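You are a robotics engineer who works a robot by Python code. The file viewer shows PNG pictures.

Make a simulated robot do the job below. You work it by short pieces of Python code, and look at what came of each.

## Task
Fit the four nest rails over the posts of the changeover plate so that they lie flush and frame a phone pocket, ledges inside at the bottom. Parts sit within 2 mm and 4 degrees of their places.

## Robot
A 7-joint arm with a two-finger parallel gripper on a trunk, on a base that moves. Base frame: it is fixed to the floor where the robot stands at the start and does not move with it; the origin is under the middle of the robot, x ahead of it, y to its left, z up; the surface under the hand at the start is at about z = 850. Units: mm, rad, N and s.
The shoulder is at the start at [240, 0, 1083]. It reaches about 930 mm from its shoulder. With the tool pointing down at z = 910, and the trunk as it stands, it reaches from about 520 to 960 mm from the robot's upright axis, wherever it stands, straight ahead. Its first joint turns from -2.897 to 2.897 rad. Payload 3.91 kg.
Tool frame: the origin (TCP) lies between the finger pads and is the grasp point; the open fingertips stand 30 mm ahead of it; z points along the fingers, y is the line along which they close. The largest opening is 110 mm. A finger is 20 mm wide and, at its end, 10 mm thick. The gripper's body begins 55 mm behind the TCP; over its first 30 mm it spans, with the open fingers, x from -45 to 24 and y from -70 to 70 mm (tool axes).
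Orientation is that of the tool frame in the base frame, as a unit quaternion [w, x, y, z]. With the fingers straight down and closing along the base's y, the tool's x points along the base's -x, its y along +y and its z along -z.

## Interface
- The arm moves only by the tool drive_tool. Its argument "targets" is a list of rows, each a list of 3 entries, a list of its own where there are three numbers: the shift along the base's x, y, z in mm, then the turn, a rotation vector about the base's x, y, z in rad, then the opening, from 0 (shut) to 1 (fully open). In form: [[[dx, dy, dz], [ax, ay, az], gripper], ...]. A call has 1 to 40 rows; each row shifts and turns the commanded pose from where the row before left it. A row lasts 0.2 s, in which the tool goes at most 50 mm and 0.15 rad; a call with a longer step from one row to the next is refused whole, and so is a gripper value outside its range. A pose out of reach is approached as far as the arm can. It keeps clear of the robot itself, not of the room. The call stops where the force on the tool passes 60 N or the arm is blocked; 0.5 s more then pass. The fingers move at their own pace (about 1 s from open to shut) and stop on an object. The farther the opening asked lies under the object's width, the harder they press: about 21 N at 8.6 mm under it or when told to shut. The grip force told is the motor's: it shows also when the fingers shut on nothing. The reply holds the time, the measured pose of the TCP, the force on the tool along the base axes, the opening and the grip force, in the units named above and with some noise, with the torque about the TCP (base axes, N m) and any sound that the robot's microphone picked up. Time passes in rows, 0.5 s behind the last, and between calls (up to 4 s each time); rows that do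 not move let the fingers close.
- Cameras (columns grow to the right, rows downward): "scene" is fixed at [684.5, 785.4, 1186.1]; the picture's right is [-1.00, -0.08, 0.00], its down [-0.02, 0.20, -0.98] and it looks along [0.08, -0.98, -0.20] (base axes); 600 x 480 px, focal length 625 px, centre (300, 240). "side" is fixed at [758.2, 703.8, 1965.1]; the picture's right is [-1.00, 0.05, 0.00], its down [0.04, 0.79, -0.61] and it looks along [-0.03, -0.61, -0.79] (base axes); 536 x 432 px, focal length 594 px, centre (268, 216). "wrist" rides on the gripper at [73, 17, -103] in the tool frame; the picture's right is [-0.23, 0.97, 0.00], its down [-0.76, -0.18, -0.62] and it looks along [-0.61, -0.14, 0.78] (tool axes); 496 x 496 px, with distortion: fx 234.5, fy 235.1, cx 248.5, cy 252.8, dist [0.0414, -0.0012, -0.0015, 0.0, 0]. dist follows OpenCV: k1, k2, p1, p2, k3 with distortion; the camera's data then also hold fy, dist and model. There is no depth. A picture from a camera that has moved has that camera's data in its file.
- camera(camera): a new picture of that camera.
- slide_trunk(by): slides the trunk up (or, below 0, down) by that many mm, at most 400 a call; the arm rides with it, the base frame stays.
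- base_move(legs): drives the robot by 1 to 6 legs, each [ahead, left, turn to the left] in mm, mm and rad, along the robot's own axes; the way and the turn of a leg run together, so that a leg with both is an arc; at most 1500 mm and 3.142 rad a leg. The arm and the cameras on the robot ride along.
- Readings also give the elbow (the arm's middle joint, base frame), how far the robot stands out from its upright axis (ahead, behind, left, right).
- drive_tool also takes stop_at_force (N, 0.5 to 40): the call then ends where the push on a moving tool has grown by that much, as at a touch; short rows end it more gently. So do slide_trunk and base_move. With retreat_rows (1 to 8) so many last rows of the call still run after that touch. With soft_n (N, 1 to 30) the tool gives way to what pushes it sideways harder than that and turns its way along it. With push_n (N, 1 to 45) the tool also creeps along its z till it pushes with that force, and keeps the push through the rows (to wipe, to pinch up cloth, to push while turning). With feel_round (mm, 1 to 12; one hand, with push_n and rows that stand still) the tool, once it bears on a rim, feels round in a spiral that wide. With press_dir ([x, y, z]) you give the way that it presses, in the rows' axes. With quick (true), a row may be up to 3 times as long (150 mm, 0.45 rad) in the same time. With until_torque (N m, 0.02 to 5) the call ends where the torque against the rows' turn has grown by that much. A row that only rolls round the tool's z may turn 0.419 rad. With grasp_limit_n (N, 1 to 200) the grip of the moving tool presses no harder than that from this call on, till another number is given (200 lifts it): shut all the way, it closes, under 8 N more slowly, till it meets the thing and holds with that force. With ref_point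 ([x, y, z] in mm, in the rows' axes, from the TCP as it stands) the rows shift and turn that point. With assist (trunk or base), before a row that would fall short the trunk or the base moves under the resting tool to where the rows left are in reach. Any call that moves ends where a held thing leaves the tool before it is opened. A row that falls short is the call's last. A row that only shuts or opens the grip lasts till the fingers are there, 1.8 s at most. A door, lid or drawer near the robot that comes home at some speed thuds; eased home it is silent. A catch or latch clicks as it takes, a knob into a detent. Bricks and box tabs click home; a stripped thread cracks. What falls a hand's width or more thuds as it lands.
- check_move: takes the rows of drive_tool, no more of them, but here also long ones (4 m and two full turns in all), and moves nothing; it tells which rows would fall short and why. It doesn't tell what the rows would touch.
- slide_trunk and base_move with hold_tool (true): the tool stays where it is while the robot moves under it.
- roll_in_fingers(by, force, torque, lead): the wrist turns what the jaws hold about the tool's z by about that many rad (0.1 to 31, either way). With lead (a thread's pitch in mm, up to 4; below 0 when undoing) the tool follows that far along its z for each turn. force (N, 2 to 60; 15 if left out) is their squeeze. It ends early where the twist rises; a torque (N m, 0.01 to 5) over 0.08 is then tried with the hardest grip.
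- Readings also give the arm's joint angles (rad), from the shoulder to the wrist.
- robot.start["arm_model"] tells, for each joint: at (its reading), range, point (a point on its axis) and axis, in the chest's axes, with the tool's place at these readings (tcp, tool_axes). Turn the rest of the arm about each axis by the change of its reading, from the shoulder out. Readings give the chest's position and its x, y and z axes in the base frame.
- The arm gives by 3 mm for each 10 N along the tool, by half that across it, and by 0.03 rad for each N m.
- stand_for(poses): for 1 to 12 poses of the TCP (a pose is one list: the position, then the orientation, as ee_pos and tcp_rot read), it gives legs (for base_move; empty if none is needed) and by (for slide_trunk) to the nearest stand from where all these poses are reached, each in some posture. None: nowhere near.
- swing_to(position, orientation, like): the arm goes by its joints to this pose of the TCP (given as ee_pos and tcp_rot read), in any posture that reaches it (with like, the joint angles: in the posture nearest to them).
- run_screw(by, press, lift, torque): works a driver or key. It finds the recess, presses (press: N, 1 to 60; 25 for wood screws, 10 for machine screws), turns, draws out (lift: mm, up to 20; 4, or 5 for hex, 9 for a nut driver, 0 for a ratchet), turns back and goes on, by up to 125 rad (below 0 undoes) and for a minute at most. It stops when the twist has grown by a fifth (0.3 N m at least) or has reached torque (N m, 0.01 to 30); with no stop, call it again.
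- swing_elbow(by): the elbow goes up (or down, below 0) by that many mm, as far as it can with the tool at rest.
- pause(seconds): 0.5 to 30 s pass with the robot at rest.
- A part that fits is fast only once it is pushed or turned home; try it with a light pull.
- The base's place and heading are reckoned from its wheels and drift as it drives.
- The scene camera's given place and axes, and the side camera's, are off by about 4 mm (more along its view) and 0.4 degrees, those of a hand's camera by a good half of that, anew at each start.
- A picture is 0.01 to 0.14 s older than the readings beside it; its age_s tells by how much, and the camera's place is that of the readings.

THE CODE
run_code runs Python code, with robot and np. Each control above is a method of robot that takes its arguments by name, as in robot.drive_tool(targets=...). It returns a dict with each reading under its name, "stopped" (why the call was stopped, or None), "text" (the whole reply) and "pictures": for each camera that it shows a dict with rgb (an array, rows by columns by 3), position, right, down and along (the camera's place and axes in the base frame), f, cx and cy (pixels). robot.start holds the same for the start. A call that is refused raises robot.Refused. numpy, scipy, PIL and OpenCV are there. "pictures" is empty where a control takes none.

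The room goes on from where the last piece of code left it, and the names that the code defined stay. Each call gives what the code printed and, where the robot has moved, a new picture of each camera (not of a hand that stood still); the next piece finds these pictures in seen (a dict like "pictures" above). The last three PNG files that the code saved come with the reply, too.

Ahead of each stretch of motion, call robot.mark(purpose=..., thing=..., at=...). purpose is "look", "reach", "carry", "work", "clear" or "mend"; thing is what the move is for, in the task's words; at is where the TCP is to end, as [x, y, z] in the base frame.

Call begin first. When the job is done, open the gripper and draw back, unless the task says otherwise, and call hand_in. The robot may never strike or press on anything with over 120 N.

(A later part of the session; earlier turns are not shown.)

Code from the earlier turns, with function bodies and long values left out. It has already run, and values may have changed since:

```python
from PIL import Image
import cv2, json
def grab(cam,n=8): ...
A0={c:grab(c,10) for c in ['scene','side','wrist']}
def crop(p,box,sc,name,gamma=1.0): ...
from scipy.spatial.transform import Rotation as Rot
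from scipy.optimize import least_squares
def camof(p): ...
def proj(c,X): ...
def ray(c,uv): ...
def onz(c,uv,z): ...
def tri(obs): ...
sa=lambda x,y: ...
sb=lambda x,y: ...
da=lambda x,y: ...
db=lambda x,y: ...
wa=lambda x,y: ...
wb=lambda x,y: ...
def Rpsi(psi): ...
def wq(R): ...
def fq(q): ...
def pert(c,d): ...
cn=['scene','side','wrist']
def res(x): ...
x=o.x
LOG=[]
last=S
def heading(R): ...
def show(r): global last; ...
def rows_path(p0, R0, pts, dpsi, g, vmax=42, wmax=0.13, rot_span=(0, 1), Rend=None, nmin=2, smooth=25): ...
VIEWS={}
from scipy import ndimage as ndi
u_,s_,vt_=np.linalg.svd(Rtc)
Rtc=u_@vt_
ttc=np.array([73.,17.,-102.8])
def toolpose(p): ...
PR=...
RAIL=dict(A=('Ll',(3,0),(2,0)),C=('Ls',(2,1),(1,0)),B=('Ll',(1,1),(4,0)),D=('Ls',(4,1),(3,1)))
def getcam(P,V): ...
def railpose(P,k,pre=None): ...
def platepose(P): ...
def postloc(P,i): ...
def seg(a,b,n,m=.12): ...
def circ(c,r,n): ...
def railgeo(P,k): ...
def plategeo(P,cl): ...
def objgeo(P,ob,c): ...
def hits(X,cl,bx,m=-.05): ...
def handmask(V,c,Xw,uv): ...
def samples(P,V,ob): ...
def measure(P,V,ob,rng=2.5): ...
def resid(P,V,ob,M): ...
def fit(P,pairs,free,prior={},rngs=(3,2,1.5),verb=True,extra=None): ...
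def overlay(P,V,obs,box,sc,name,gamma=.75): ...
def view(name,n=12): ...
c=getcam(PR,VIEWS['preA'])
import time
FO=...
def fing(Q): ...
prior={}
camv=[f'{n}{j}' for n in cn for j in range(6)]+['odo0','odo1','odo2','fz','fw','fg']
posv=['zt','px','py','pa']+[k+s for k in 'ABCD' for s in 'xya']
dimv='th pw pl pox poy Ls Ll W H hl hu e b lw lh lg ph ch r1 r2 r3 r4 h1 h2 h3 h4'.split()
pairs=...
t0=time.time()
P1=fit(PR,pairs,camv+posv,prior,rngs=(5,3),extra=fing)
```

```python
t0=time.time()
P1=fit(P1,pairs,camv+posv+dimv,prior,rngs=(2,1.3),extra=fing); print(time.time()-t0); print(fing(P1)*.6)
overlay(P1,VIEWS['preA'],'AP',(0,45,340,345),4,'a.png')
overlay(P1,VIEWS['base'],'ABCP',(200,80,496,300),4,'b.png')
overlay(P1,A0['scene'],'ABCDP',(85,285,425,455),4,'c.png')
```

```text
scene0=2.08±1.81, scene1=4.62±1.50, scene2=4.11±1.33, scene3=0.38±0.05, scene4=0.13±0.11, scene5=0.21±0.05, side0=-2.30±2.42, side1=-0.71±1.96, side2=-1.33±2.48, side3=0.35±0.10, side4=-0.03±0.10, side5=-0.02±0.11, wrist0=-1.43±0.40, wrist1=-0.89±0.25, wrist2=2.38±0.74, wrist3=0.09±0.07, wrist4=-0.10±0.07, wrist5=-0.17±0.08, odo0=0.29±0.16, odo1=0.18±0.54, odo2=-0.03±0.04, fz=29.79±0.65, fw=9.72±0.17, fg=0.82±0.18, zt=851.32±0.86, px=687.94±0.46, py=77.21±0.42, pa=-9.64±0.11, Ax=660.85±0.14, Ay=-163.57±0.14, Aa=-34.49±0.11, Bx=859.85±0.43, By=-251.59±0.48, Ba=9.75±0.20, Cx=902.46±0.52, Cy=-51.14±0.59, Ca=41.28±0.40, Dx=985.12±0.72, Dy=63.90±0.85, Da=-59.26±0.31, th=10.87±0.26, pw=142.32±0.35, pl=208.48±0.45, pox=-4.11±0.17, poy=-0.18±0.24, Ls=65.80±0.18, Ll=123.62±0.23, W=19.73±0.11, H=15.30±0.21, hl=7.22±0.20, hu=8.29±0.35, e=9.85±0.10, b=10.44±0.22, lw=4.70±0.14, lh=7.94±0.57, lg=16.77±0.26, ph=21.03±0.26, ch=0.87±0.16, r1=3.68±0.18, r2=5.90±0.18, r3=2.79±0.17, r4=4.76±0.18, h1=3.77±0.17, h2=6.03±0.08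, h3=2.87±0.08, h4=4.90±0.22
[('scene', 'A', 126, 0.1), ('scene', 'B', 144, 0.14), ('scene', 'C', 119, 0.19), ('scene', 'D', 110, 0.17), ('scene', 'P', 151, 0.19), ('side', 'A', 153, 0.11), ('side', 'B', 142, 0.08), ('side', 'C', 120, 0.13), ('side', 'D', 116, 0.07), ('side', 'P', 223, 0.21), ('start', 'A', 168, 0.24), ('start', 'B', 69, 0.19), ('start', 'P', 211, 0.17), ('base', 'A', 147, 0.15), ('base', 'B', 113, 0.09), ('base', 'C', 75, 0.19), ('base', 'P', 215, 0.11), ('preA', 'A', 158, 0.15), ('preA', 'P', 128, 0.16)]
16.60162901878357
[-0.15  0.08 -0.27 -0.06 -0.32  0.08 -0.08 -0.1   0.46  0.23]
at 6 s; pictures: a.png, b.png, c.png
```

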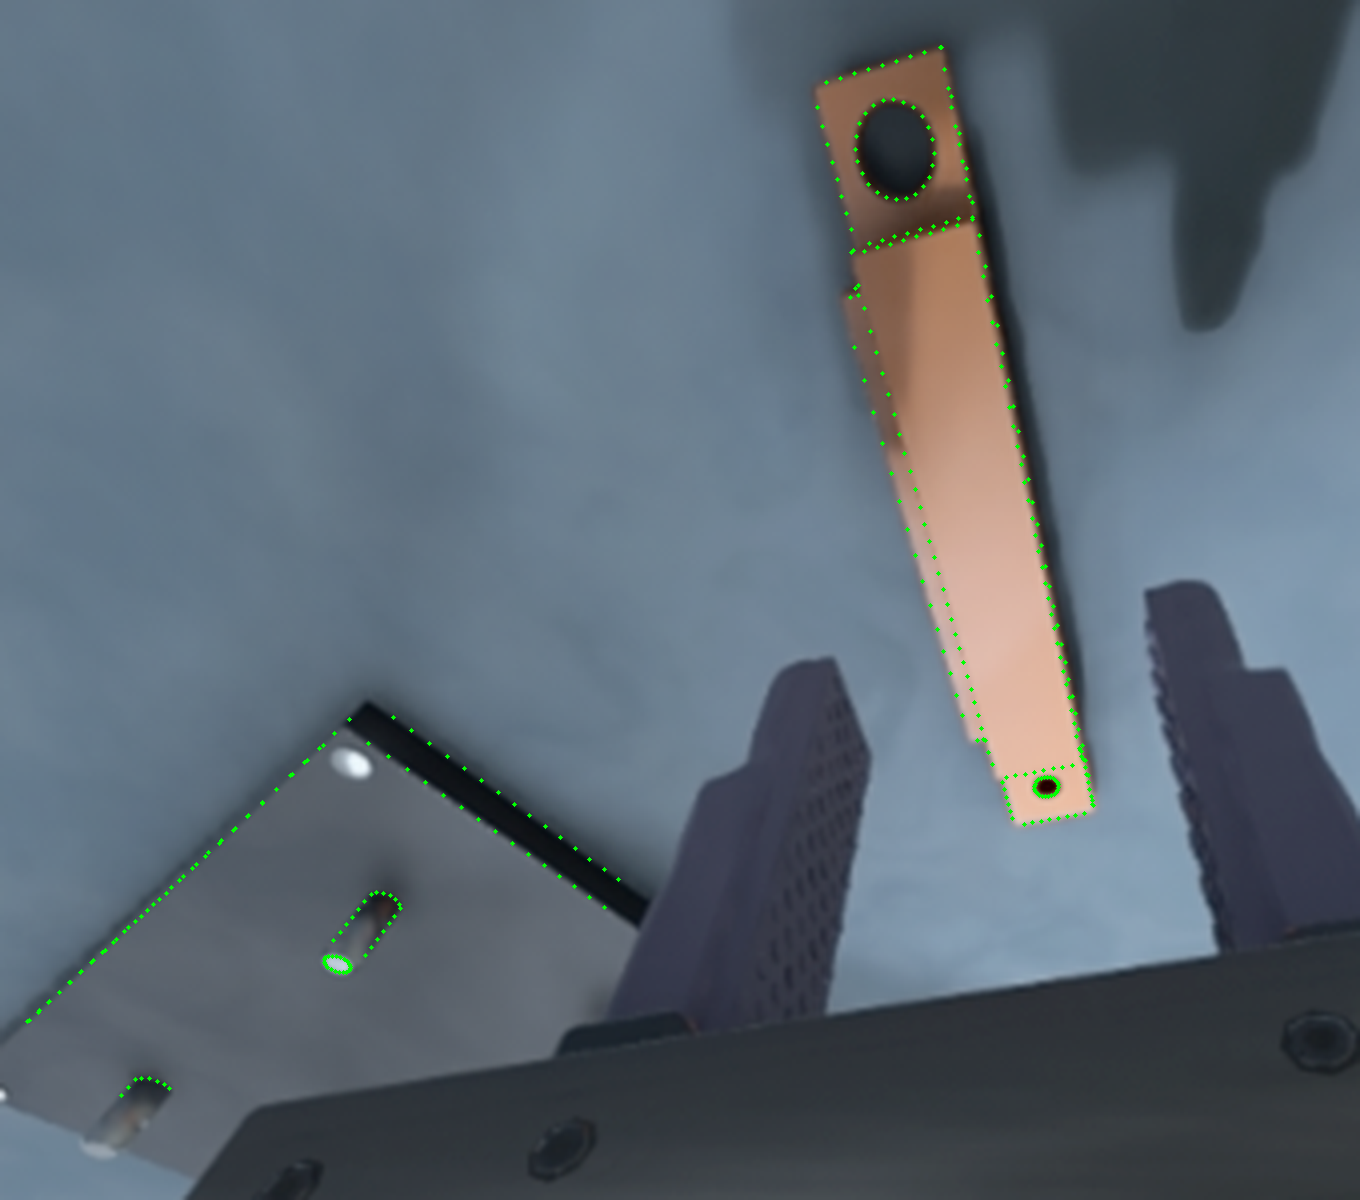

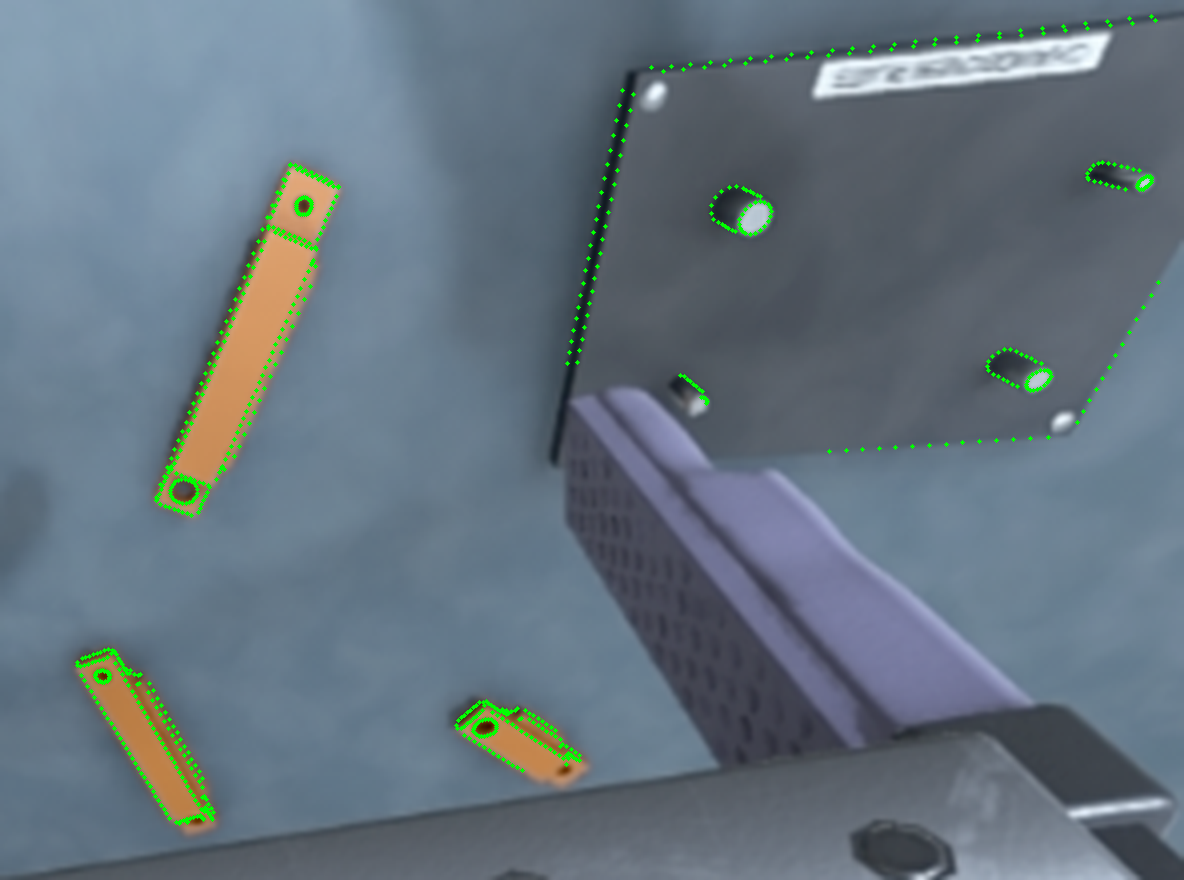

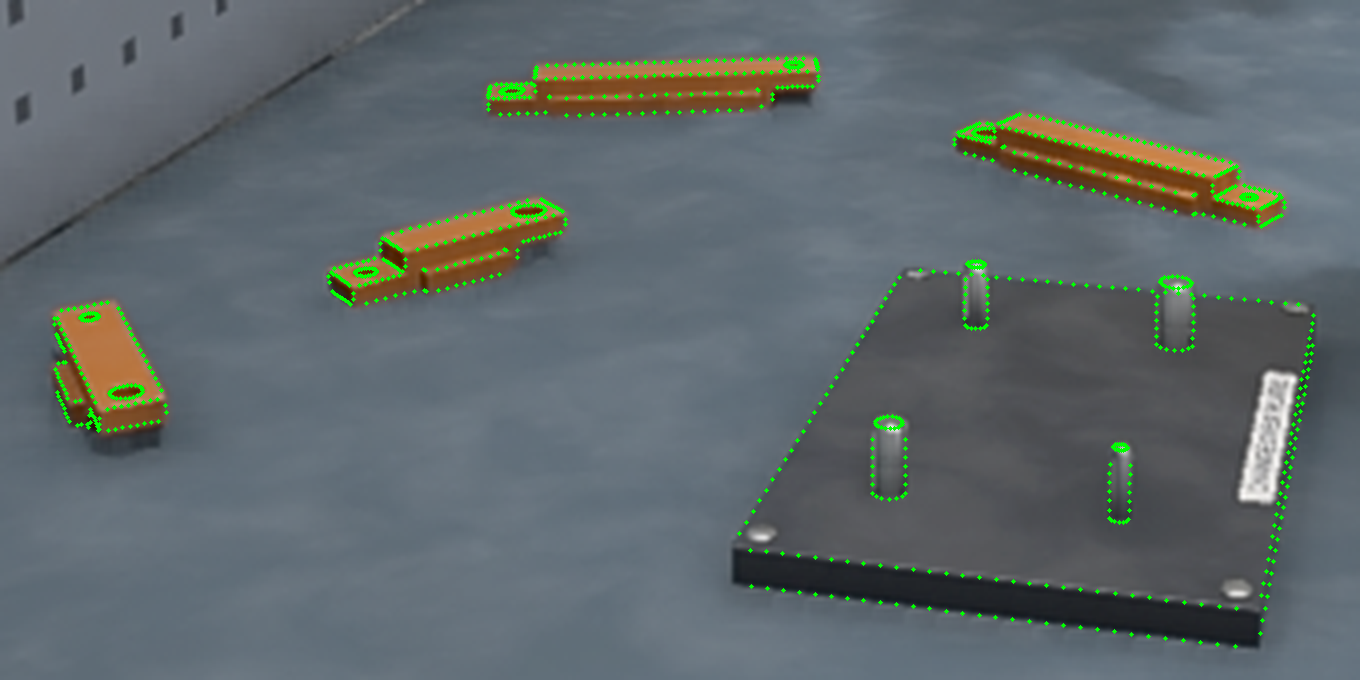

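```python
def here():
    return toolpose(robot.camera(camera='wrist')['pictures']['wrist'])
def brief(r):
    global last
    last=r; LOG.append({k:v for k,v in r.items() if k!='pictures'})
    skip=('trunk travel','robot x','stands out','chest','tcp_rot')
    print(' | '.join(l for l in r['text'].split('\n') if not l.startswith(skip)))
def wrap(a): return (a+180)%360-180
def go(pts,psi,g,dpsi=None,Rend=None,tail=0,rows_kw={},**kw):
    p0,R0=here(); Rend=Rend if Rend is not None else Rpsi(psi)
    rows=rows_path(p0,R0,pts,wrap(heading(Rend)-heading(R0)) if dpsi is None else dpsi,g,Rend=Rend,**rows_kw)+[[[0,0,0],[0,0,0],float(g)]]*tail
    r=robot.drive_tool(targets=rows,**kw); brief(r); return r
t,R=here(); print(t,heading(R),R.as_matrix()[:,2]*1000)
tg=[P1['Ax'],P1['Ay'],889.7]
robot.mark(purpose='reach',thing='first long nest rail',at=tg)
r=go([tg],P1['Aa']+180,.245,rows_kw=dict(vmax=12),stop_at_force=6)
q=view('atA'); overlay(P1,q,'A',(130,0,370,310),4,'a.png')
```

```text
[ 657.13 -163.53  939.24] 145.56524759583255 [   0.21    4.59 -999.99]
t: 8.4 | ee_pos: [663.4, -162.7, 888.1] | force: [-0.6, 0.1, 0.1] | ft_torque: [-0.02, -0.01, -0.05] | grip_width: 27.4 | finger_force: 0.0 | joint angles: [-0.658, 1.805, 1.663, 2.187, 1.429, 1.36, -0.899] | elbow: [604.4, 187.5, 1163.3] | joints allow a turn about the tool's z of: [3.84, -2.094]
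atA tool [ 662.76 -162.65  889.94] heading 145.48 z axis [-0.28 -3.23]
at 8 s; pictures: scene, wrist, side, a.png
```

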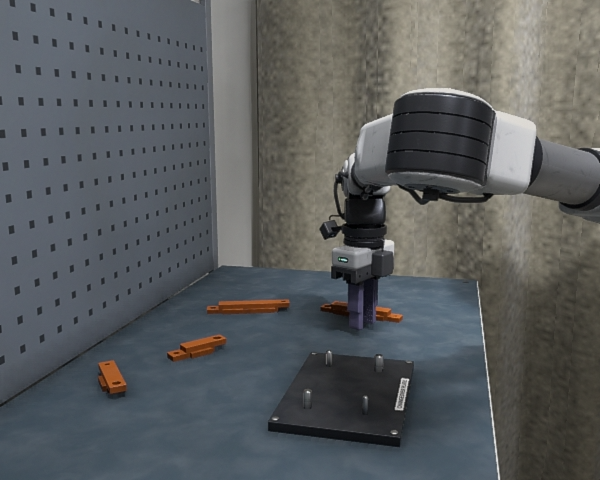

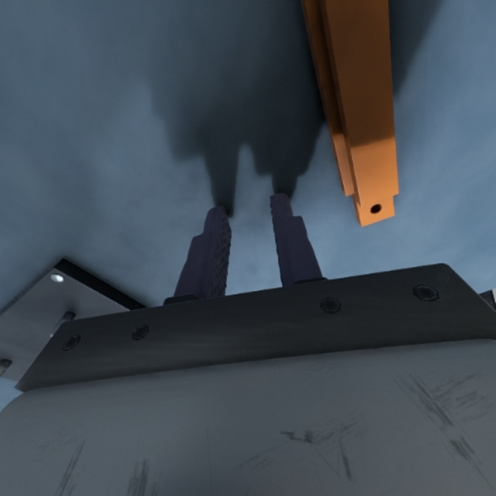

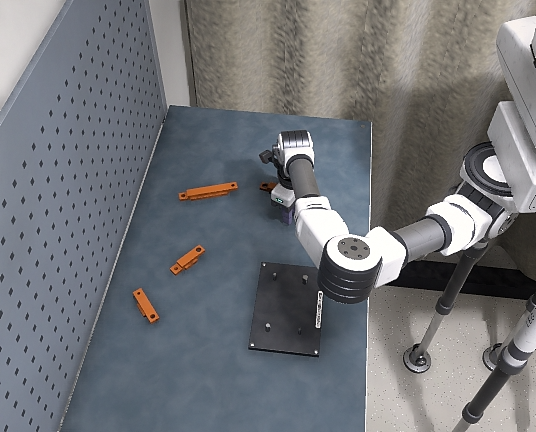

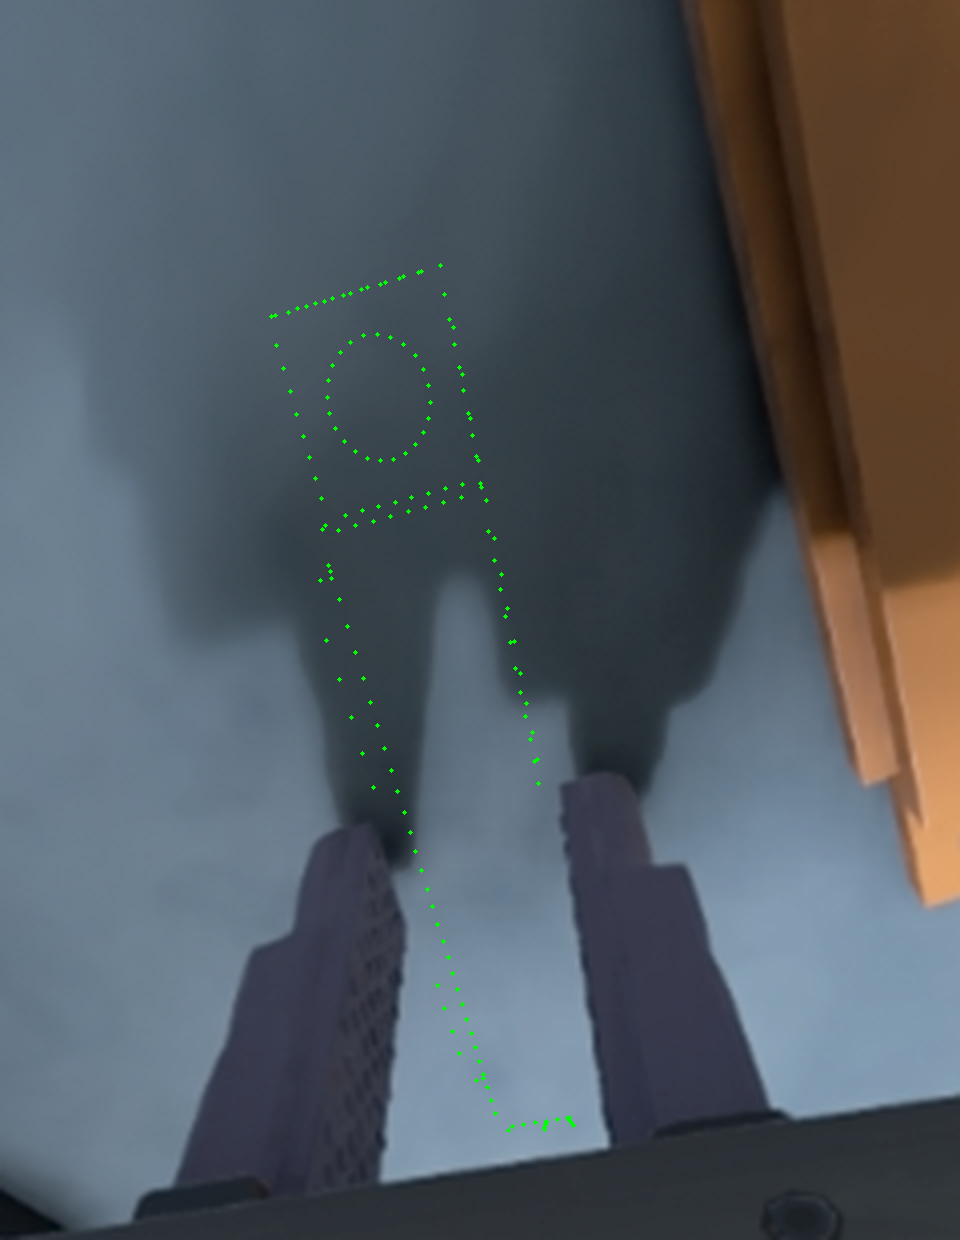

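```python
def fixed(n=5):
    out={}
    for c in('scene','side'):
        q=grab(c,n); q['kind']=c;q['name']=c;q['tags']=A0[c]['tags'];q['w']=.6; out[c]=q
    return out
F=fixed()
V=VIEWS['atA']; c=getcam(P1,V)
h=onz(c,[(376,208.5)],P1['zt']+P1['hl'])[0]; e=onz(c,[(399,194),(388,1)],P1['zt']+P1['H']); d=e[1]-e[0]; a=np.degrees(np.arctan2(d[1],d[0])); d/=np.linalg.norm(d)
print(h,a,h+d*61.8)
def setrail(P,n,x,y,a,z=0,p=0,r=0): P.update({n+'x':x,n+'y':y,n+'a':a,n+'z':z,n+'p':p,n+'r':r})
setrail(P1,'A2',*(h+d*61.8)[:2],a)
P1=fit(P1,[(V,'A2')],['A2x','A2y','A2a'])
overlay(P1,V,['A2','P'],(0,0,496,400),3,'a.png')
overlay(P1,F['scene'],['A2','B','C','D','P'],(85,265,425,455),4,'b.png')
```

```text
[ 607.58 -217.68  858.54] -22.323019486449013 [ 664.75 -241.15  858.54]
A2x=664.50±0.10, A2y=-240.92±0.06, A2a=-22.26±0.08
[('atA', 'A2', 83, 0.17)]
at 8 s; pictures: a.png, b.png
```

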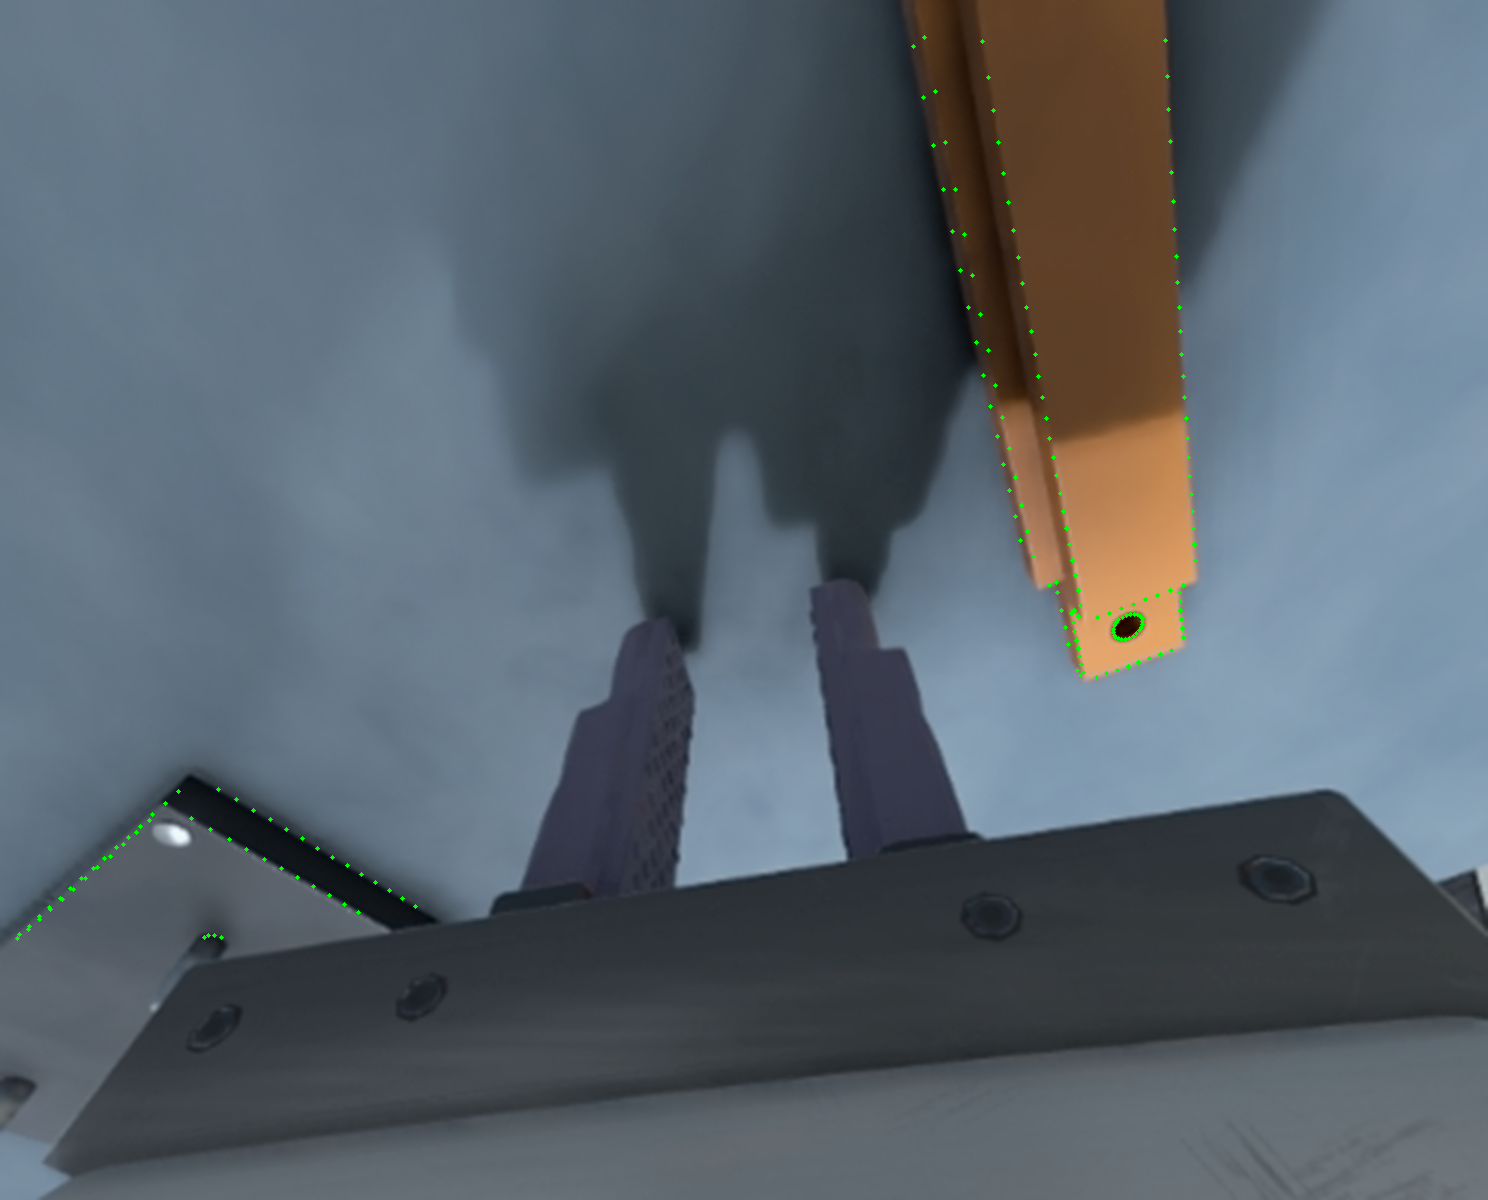

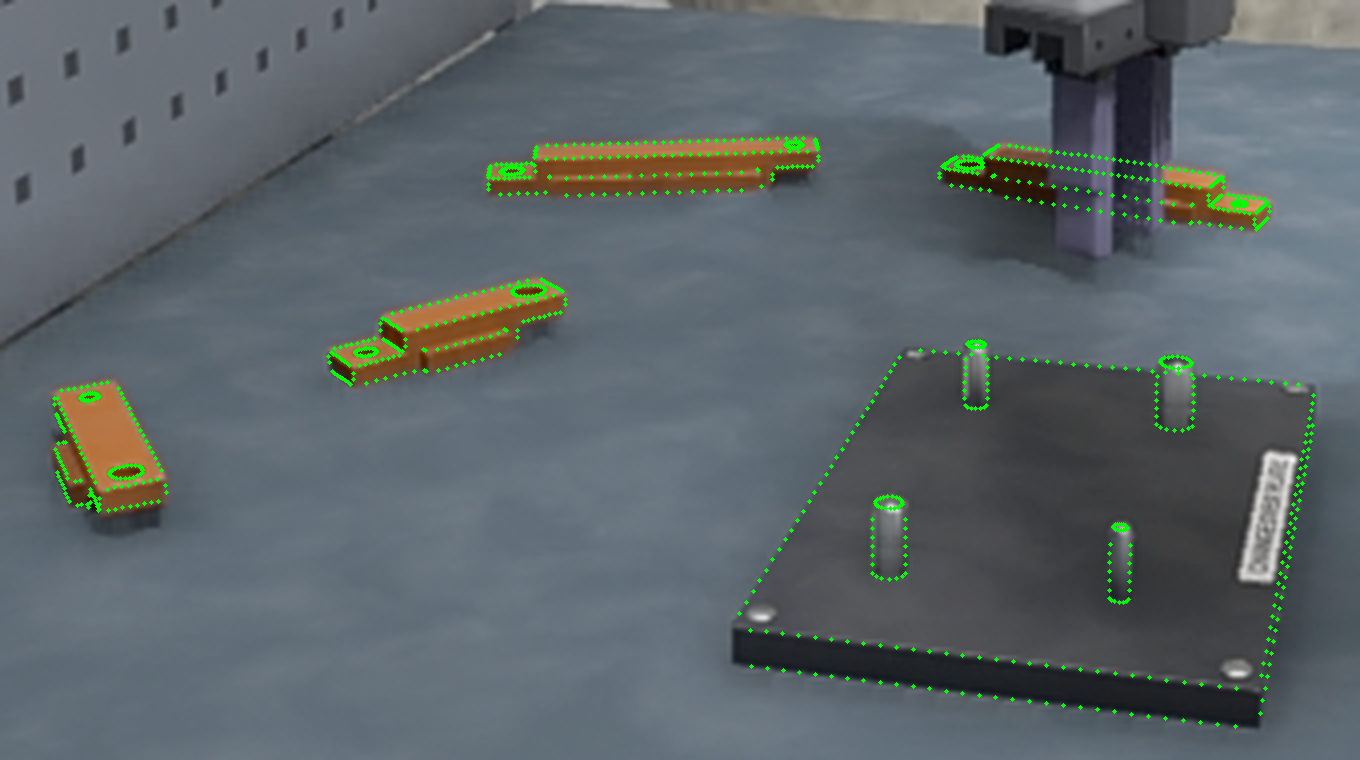

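```python
FO+= [('atA',(1,1),(130+560/4,785/4)),('atA',(1,-1),(130+371/4,823/4)),('atA',(-1,-1),(130+407/4,925/4))]
VIEWS['atA']['tags']=['p']
pairs+=[(VIEWS['atA'],'A2'),(VIEWS['atA'],'P')]; posv+=['A2x','A2y','A2a']
P1=fit(P1,pairs,camv+posv+dimv,prior,rngs=(1.5,),extra=fing)
tg=[P1['A2x'],P1['A2y'],903.]
robot.mark(purpose='mend',thing='first long nest rail',at=tg)
t,R=here()
r=go([[t[0],t[1]-5,925],[tg[0],tg[1],925],tg],P1['A2a']+180,.36,rows_kw=dict(vmax=25,smooth=14))
q=view('preA2'); overlay(P1,q,['A2'],(130,0,370,310),4,'a.png')
```

```text
scene0=2.16±1.79, scene1=4.02±1.39, scene2=4.33±1.31, scene3=0.38±0.05, scene4=0.13±0.10, scene5=0.20±0.05, side0=-2.45±2.40, side1=-1.27±1.88, side2=-1.23±2.43, side3=0.34±0.10, side4=-0.04±0.10, side5=-0.03±0.11, wrist0=-1.41±0.37, wrist1=-0.80±0.22, wrist2=2.32±0.72, wrist3=0.06±0.07, wrist4=-0.11±0.06, wrist5=-0.20±0.08, odo0=0.34±0.15, odo1=0.13±0.54, odo2=-0.03±0.04, fz=29.81±0.65, fw=9.66±0.15, fg=0.84±0.15, zt=851.74±0.82, px=687.85±0.45, py=76.94±0.37, pa=-9.60±0.11, Ax=660.85±0.14, Ay=-163.64±0.13, Aa=-34.49±0.11, Bx=859.79±0.40, By=-251.59±0.46, Ba=9.75±0.19, Cx=902.36±0.49, Cy=-51.23±0.57, Ca=41.24±0.39, Dx=984.95±0.69, Dy=63.79±0.81, Da=-59.22±0.31, A2x=664.71±0.33, A2y=-240.87±0.17, A2a=-22.21±0.13, th=10.79±0.23, pw=142.59±0.34, pl=208.27±0.40, pox=-3.91±0.18, poy=-0.18±0.24, Ls=65.72±0.17, Ll=123.46±0.21, W=19.71±0.10, H=15.34±0.20, hl=7.23±0.19, hu=8.30±0.35, e=9.82±0.09, b=10.32±0.20, lw=4.77±0.11, lh=7.87±0.52, lg=16.62±0.29, ph=21.04±0.24, ch=0.85±0.16, r1=3.66±0.18, r2=5.88±0.18, r3=2.76±0.17, r4=4.73±0.18, h1=3.76±0.17, h2=6.03±0.08, h3=2.99±0.06, h4=4.89±0.22
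[('scene', 'A', 133, 0.12), ('scene', 'B', 144, 0.13), ('scene', 'C', 119, 0.18), ('scene', 'D', 106, 0.18), ('scene', 'P', 153, 0.16), ('side', 'A', 153, 0.11), ('side', 'B', 142, 0.08), ('side', 'C', 121, 0.14), ('side', 'D', 116, 0.07), ('side', 'P', 226, 0.19), ('start', 'A', 166, 0.25), ('start', 'B', 69, 0.2), ('start', 'P', 211, 0.18), ('base', 'A', 151, 0.18), ('base', 'B', 113, 0.1), ('base', 'C', 74, 0.17), ('base', 'P', 219, 0.11), ('preA', 'A', 160, 0.16), ('preA', 'P', 128, 0.2), ('atA', 'A2', 83, 0.13), ('atA', 'P', 49, 0.13)]
t: 10.2 | ee_pos: [667.3, -240.8, 902.0] | force: [0.4, 0.0, -0.2] | ft_torque: [-0.01, -0.01, -0.02] | grip_width: 39.1 | finger_force: 0.1 | joint angles: [-0.422, 1.84, 1.672, 2.042, 1.372, 1.363, -1.199] | elbow: [637.1, 112.0, 1172.2] | joints allow a turn about the tool's z of: [4.189, -1.92]
preA2 tool [ 667.44 -241.35  902.59] heading 157.99 z axis [-0.57  1.24]
at 10 s; pictures: scene, wrist, side, a.png
```

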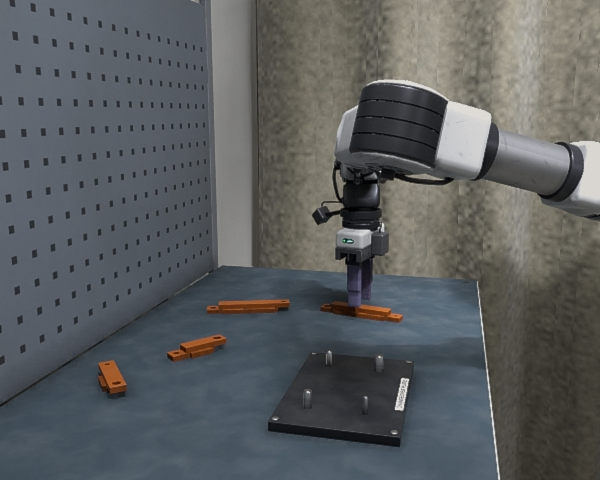

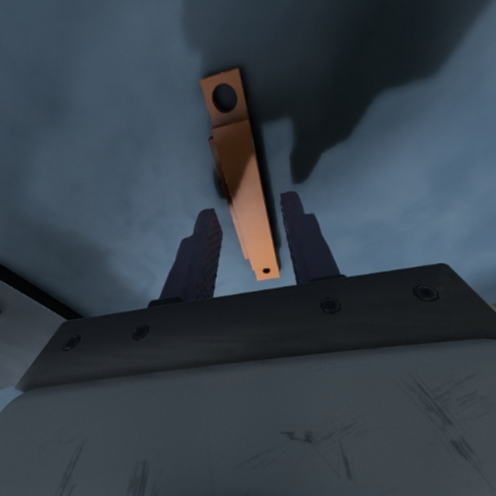

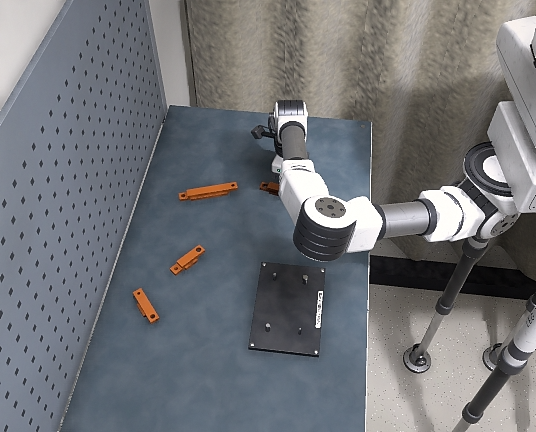

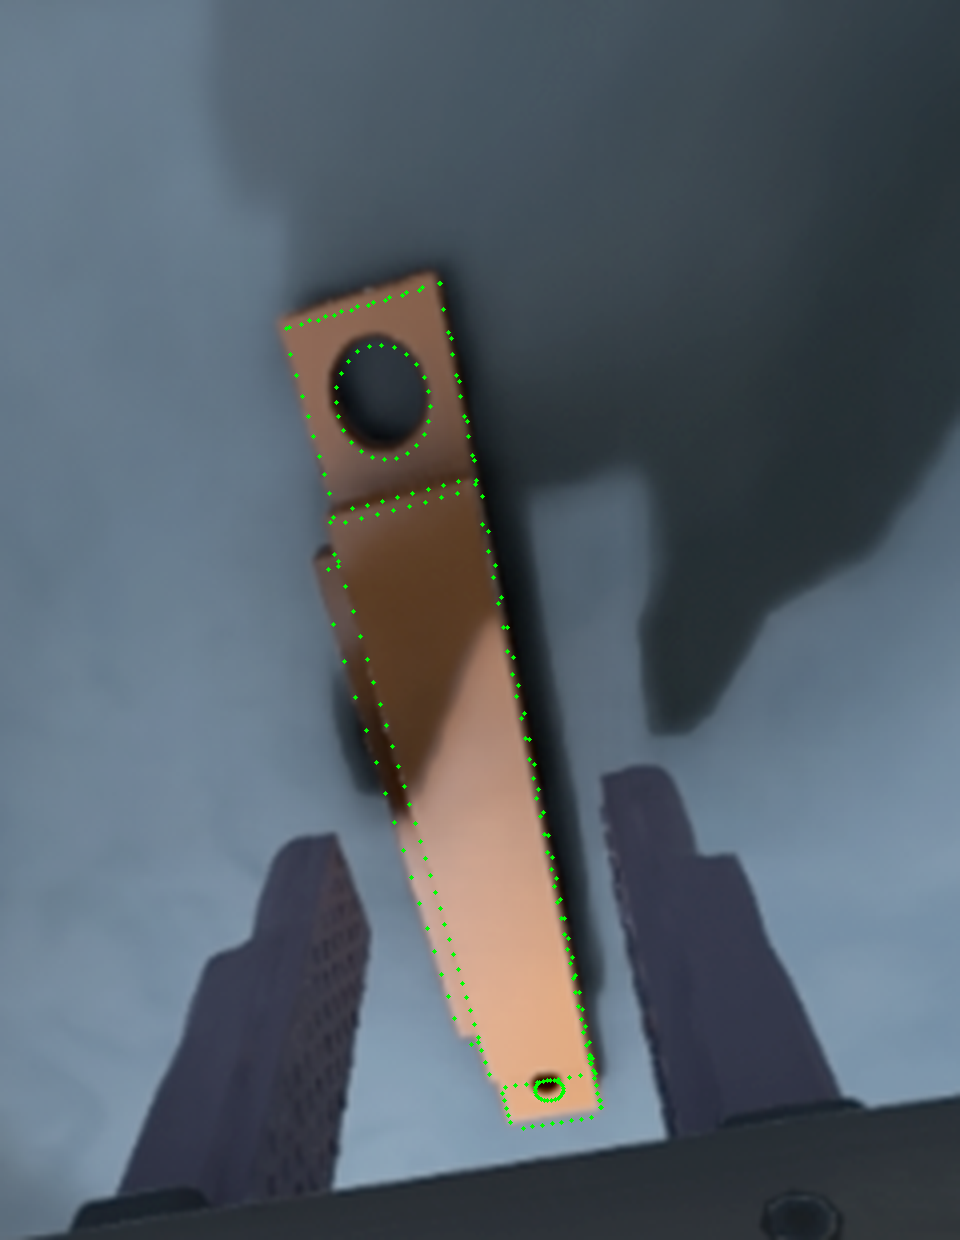

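```python
_getcam=getcam
def getcam(P,V):
    c=_getcam(P,V); n='v_'+V['name']
    if V['kind']=='wrist' and n+'0' in P:
        if not V.get('tp'): V['tp']=toolpose(V)
        d=np.array([P[f'{n}{j}'] for j in range(6)]); Rd=Rot.from_rotvec(d[3:]/57.3).as_matrix(); o=V['tp'][0]+[0,0,120]
        c['R']=Rd@c['R']; c['t']=o+Rd@(c['t']-o)+d[:3]
    return c
def truetool(P,V):
    t,R=toolpose(V); n='v_'+V['name']
    if n+'0' in P:
        d=np.array([P[f'{n}{j}'] for j in range(6)]); Rd=Rot.from_rotvec(d[3:]/57.3); o=t+[0,0,120]; return o+Rd.apply(t-o)+d[:3],Rd*R
    return t,R
viewv=[]
def addview(P,name):
    ks=[f'v_{name}{j}' for j in range(6)]
    for j,k in enumerate(ks): P.setdefault(k,0.); prior[k]=(0,.6 if j<3 else .15)
    return ks
for n in('start','base','preA','atA','preA2'): viewv+=addview(P1,n)
pairs+=[(VIEWS['preA2'],'A2')]
P1=fit(P1,[(VIEWS['preA2'],'A2')],addview(P1,'preA2'),prior,rngs=(4,2))
def fing(Q):
    r=[]
    for n,(sx,sy),uv in FO:
        V=VIEWS[n]; t,R=V.setdefault('tp',None) or toolpose(V); V['tp']=(t,R)
        X=t+R.apply([sx*Q['fw'],sy*(V['state']['grip_width']/2+Q['fg']),Q['fz']]); r+=list((proj(_getcam(Q,V),X)[0]-uv)/.6)
    return np.array(r)
t0=time.time()
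P1=fit(P1,pairs,camv+posv+dimv+viewv,prior,rngs=(1.5,),extra=fing); print(time.time()-t0)
def inhand(P,V,ob):
    t,R=truetool(P,V); Rr,tr=railpose(P,ob[0],ob); Rl=R*Rot.from_quat([0,1,0,0]).inv()
    return Rl.inv().apply(tr-t),(Rl.inv()*Rot.from_matrix(Rr)).as_euler('ZYX',degrees=True)
print(inhand(P1,VIEWS['preA2'],'A2'), truetool(P1,VIEWS['preA2'])[0])
```

```text
v_preA20=-0.61±0.33, v_preA21=0.00±0.34, v_preA22=0.76±0.18, v_preA23=0.01±0.12, v_preA24=0.23±0.11, v_preA25=0.01±0.05
[('preA2', 'A2', 147, 0.15)]
scene0=2.18±1.90, scene1=4.62±1.78, scene2=4.07±1.36, scene3=0.37±0.05, scene4=0.11±0.11, scene5=0.20±0.05, side0=-2.46±2.45, side1=-0.88±2.20, side2=-1.03±2.55, side3=0.33±0.10, side4=-0.05±0.10, side5=-0.03±0.12, wrist0=-1.45±0.43, wrist1=-0.96±0.28, wrist2=2.80±0.84, wrist3=-0.02±0.10, wrist4=-0.05±0.10, wrist5=-0.17±0.09, odo0=0.51±0.93, odo1=-0.26±1.07, odo2=-0.01±0.10, fz=29.75±0.65, fw=9.63±0.15, fg=0.75±0.18, zt=851.18±0.98, px=688.16±0.62, py=77.15±0.69, pa=-9.56±0.12, Ax=661.16±0.47, Ay=-163.61±0.49, Aa=-34.50±0.12, Bx=860.28±0.69, By=-251.56±0.74, Ba=9.70±0.21, Cx=902.86±0.74, Cy=-51.09±0.81, Ca=41.25±0.40, Dx=985.42±0.90, Dy=64.01±1.05, Da=-59.21±0.31, A2x=664.85±0.58, A2y=-240.51±0.49, A2a=-22.14±0.15, th=10.86±0.25, pw=142.58±0.39, pl=208.42±0.51, pox=-4.02±0.17, poy=-0.20±0.25, Ls=65.86±0.19, Ll=123.50±0.25, W=19.68±0.09, H=15.35±0.19, hl=7.18±0.19, hu=8.21±0.34, e=9.87±0.07, b=10.37±0.17, lw=4.81±0.09, lh=7.91±0.42, lg=16.69±0.19, ph=21.03±0.26, ch=0.86±0.16, r1=3.69±0.18, r2=5.89±0.18, r3=2.78±0.17, r4=4.73±0.18, h1=3.80±0.17, h2=6.15±0.05, h3=2.97±0.05, h4=4.88±0.22, v_start0=0.08±0.57, v_start1=-0.04±0.58, v_start2=-0.39±0.46, v_start3=0.03±0.09, v_start4=0.09±0.11, v_start5=-0.01±0.11, v_base0=-0.10±0.53, v_base1=0.09±0.48, v_base2=0.04±0.43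, v_base3=-0.03±0.09, v_base4=0.04±0.10, v_base5=0.02±0.09, v_preA0=0.32±0.48, v_preA1=-0.27±0.47, v_preA2=-0.01±0.36, v_preA3=0.01±0.10, v_preA4=-0.10±0.12, v_preA5=-0.05±0.09, v_atA0=0.09±0.45, v_atA1=-0.00±0.48, v_atA2=-0.35±0.43, v_atA3=0.06±0.12, v_atA4=-0.01±0.12, v_atA5=0.02±0.10, v_preA20=-0.37±0.50, v_preA21=0.15±0.46, v_preA22=0.63±0.37, v_preA23=0.02±0.13, v_preA24=0.15±0.13, v_preA25=0.07±0.11
[('scene', 'A', 133, 0.12), ('scene', 'B', 143, 0.14), ('scene', 'C', 119, 0.19), ('scene', 'D', 107, 0.17), ('scene', 'P', 151, 0.17), ('side', 'A', 153, 0.1), ('side', 'B', 142, 0.08), ('side', 'C', 121, 0.14), ('side', 'D', 116, 0.07), ('side', 'P', 226, 0.19), ('start', 'A', 166, 0.26), ('start', 'B', 69, 0.17), ('start', 'P', 211, 0.14), ('base', 'A', 150, 0.16), ('base', 'B', 114, 0.11), ('base', 'C', 73, 0.25), ('base', 'P', 220, 0.11), ('preA', 'A', 160, 0.15), ('preA', 'P', 128, 0.14), ('atA', 'A2', 84, 0.15), ('atA', 'P', 52, 0.14), ('preA2', 'A2', 148, 0.12)]
14.96962857246399
(array([  1.81,   0.13, -52.05]), array([179.81,  -0.21,  -0.02])) [ 666.75 -241.15  903.22]
at 10 s; pictures: none, as the robot has not moved
```

```python
def drive(rows,**kw):
    rows=[[[float(a) for a in r[0]],[float(a) for a in r[1]],float(r[2])] for r in rows]
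    r=robot.drive_tool(targets=rows,**kw); brief(r); return r
Z=[0,0,0]
robot.mark(purpose='reach',thing='first long nest rail',at=[665.5,-240.8,889.5])
d=np.array([-1.2,.4,-13.7])
r=drive([[d*.4,Z,.27],[d*.4,Z,.27],[d*.2,Z,.27],[Z,Z,0]])
q=view('gripA'); crop(q,(130,0,370,310),4,'a.png',.75)
```

```text
t: 11.8 | ee_pos: [666.3, -241.6, 888.0] | force: [0.2, 0.0, 0.4] | ft_torque: [0.04, 0.01, 0.01] | grip_width: 19.1 | finger_force: 21.1 | joint angles: [-0.417, 1.824, 1.7, 2.047, 1.4, 1.344, -1.208] | elbow: [639.8, 107.9, 1169.1] | joints allow a turn about the tool's z of: [4.189, -1.92]
gripA tool [ 666.37 -240.52  888.74] heading 157.99 z axis [-1.18  1.59]
at 12 s; pictures: scene, wrist, side, a.png
```

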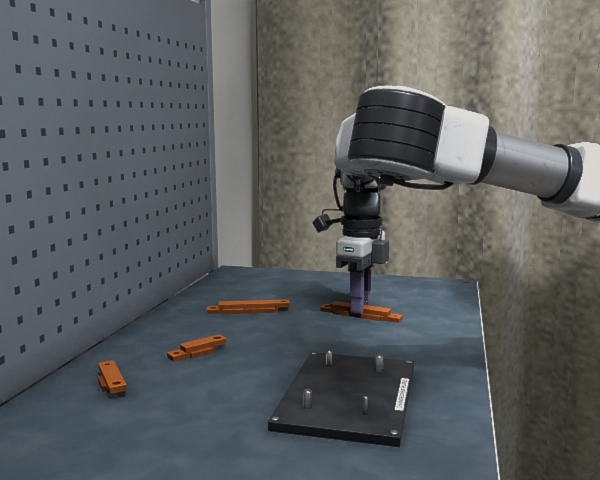

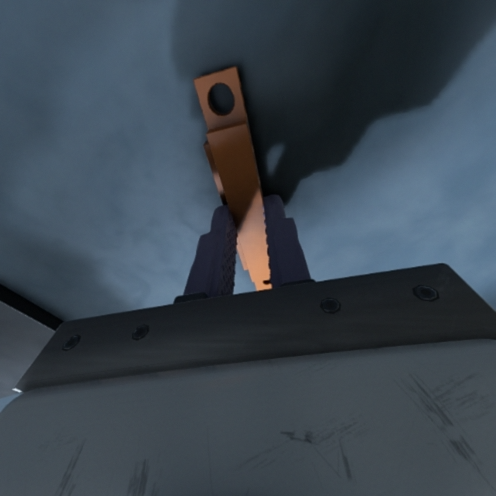

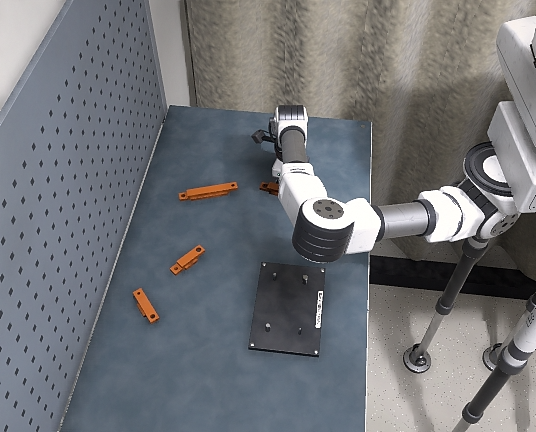

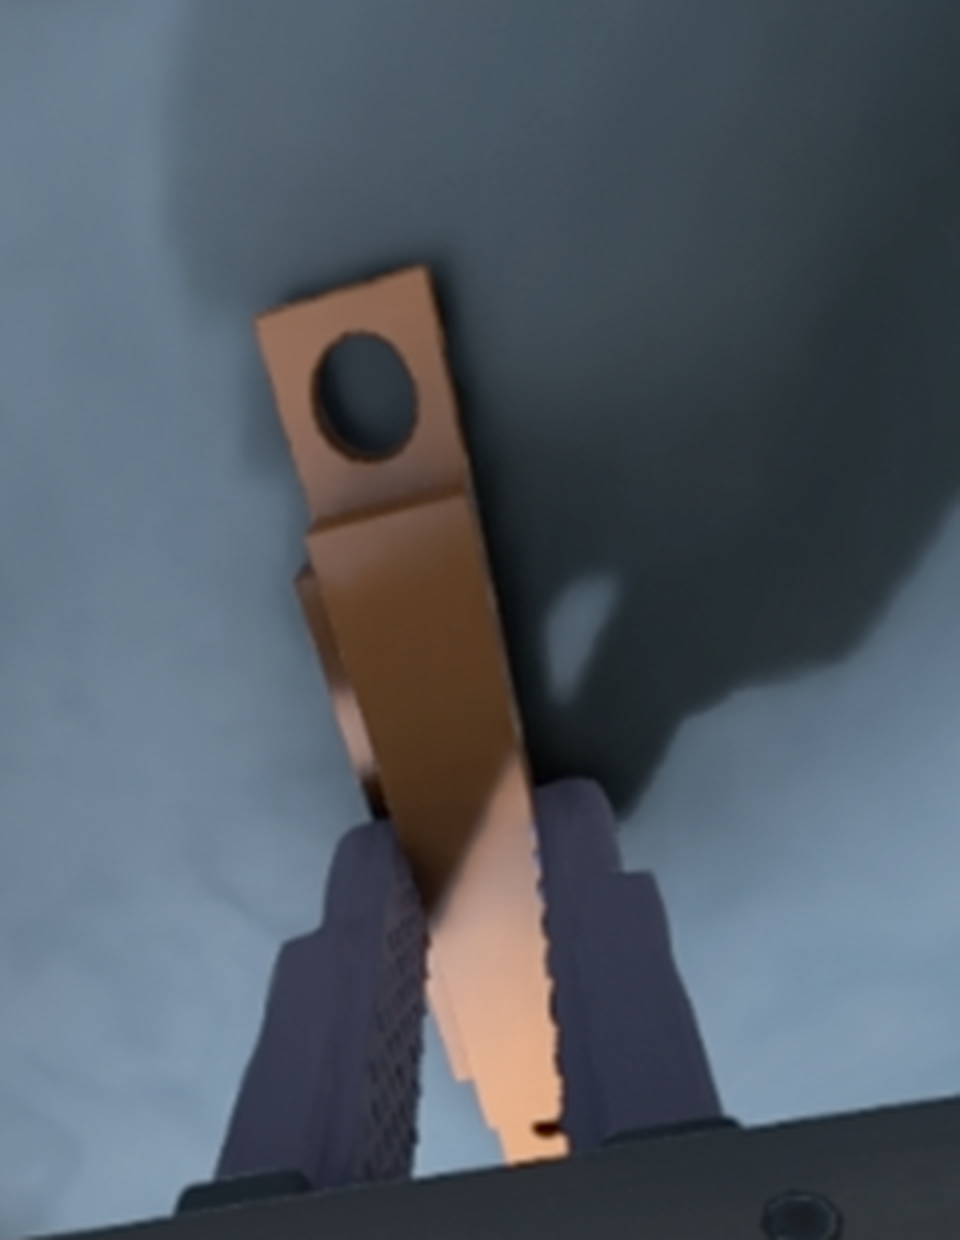

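```python
V=VIEWS['gripA']; setrail(P1,'Ag',P1['A2x'],P1['A2y'],P1['A2a'])
for k in 'pr': prior['Ag'+k]=(0,.3)
P1=fit(P1,[(V,'Ag')],['Ag'+k for k in 'xyzapr'],prior); print(inhand(P1,V,'Ag'))
FL=Rot.from_quat([0,1,0,0])
def target(P,k):
    R,t=platepose(P); a=R@postloc(P,RAIL[k][1][0])+t; b=R@postloc(P,RAIL[k][2][0])+t; return (a+b)/2,np.degrees(np.arctan2(b[1]-a[1],b[0]-a[0]))
def carry_model(P,n,t,R,ih):
    Rl=R*FL.inv(); tr=t+Rl.apply(ih[0]); e=(Rl*Rot.from_euler('ZYX',ih[1],degrees=True)).as_euler('ZYX',degrees=True); setrail(P,n,tr[0],tr[1],e[0],tr[2]-P['zt'],e[1],e[2])
def simview(t,psi,ih,k):
    R=Rpsi(psi); Rc=R.as_matrix()@Rtc; V={a:b for a,b in VIEWS['gripA'].items() if a not in('c0','tp','spl')}
    V.update(position=t+R.apply(ttc),right=Rc[:,0],down=Rc[:,1],along=Rc[:,2],name='sim',occ=[k+'s']); Q=dict(P1); carry_model(Q,k+'s',t,R,ih)
    s=samples(Q,V,'P'); return [int(s['vis'][s['tag']==f't{i}'].sum()) for i in(1,2,3,4)]
ihA=inhand(P1,V,'Ag'); tA,aA=target(P1,'A'); print(tA,aA)
for dz in(12,30):
  for back in(0,30,60,90):
    print(dz,back,[(lat,simview(tA+[0,0,38.4+21+dz]+Rot.from_euler('z',aA+180,degrees=True).apply([-back,lat,0]),aA+180,ihA,'A')) for lat in(-35,-20,0,25,40)])
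```

```text
Agx=665.56±0.06, Agy=-239.99±0.11, Agz=-0.47±0.35, Aga=-22.25±0.09, Agp=-0.23±0.23, Agr=0.08±0.28
[('gripA', 'Ag', 79, 0.19)]
(array([  0.88,  -0.15, -38.03]), array([179.76,  -0.32,   0.02]))
[655.69  82.62 862.04] -99.56254114968942
12 0 [(-35, [20, 20, 0, 0]), (-20, [20, 20, 0, 0]), (0, [20, 0, 0, 0]), (25, [20, 20, 0, 20]), (40, [20, 20, 0, 20])]
12 30 [(-35, [20, 20, 0, 0]), (-20, [20, 20, 0, 0]), (0, [20, 0, 0, 0]), (25, [20, 17, 0, 0]), (40, [20, 20, 0, 0])]
12 60 [(-35, [14, 20, 0, 0]), (-20, [20, 11, 0, 0]), (0, [20, 0, 0, 0]), (25, [20, 8, 0, 0]), (40, [20, 20, 0, 0])]
12 90 [(-35, [0, 10, 0, 0]), (-20, [0, 0, 0, 0]), (0, [20, 0, 0, 0]), (25, [20, 0, 0, 0]), (40, [20, 0, 0, 0])]
30 0 [(-35, [20, 20, 0, 0]), (-20, [20, 20, 0, 0]), (0, [20, 0, 0, 0]), (25, [20, 20, 0, 20]), (40, [20, 20, 0, 20])]
30 30 [(-35, [20, 20, 0, 7]), (-20, [20, 20, 0, 0]), (0, [20, 0, 0, 0]), (25, [20, 9, 20, 0]), (40, [20, 20, 0, 13])]
30 60 [(-35, [20, 20, 0, 0]), (-20, [20, 20, 0, 0]), (0, [20, 0, 0, 0]), (25, [20, 9, 0, 0]), (40, [20, 20, 0, 0])]
30 90 [(-35, [0, 10, 0, 0]), (-20, [0, 0, 0, 0]), (0, [20, 0, 0, 0]), (25, [20, 0, 0, 0]), (40, [20, 0, 0, 0])]
at 12 s; pictures: none, as the robot has not moved
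```

```python
tg=tA+[0,0,38.4+21+20]+Rot.from_euler('z',aA+180,degrees=True).apply([0,22,0])
print(simview(tg,aA+180,ihA,'A'))
robot.mark(purpose='carry',thing='first long nest rail',at=(tA+[0,0,38.3]).tolist())
t,R=here()
r=go([t+[0,3,55],[tg[0]+3,tg[1]-60,955],tg],aA+180,0,rows_kw=dict(vmax=40,smooth=25),tail=1)
q=view('hovA'); t,R=toolpose(q); carry_model(P1,'Ah',t,R,ihA); q['occ']=['Ah']
overlay(P1,q,['Ah','P'],(100,0,496,310),4,'a.png')
```

```text
[20, 20, 0, 20]
t: 14.8 | ee_pos: [631.5, 86.0, 939.4] | force: [-0.6, -0.4, 0.0] | ft_torque: [-0.04, -0.02, 0.0] | grip_width: 19.1 | finger_force: 20.9 | joint angles: [-1.436, 1.642, 1.408, 2.351, 1.405, 1.63, 0.815] | elbow: [388.7, 351.3, 1117.2] | joints allow a turn about the tool's z of: [2.094, -3.491]
hovA tool [630.34  85.72 939.88] heading 80.3 z axis [ 0.8  -3.56]
at 15 s; pictures: scene, wrist, side, a.png
```

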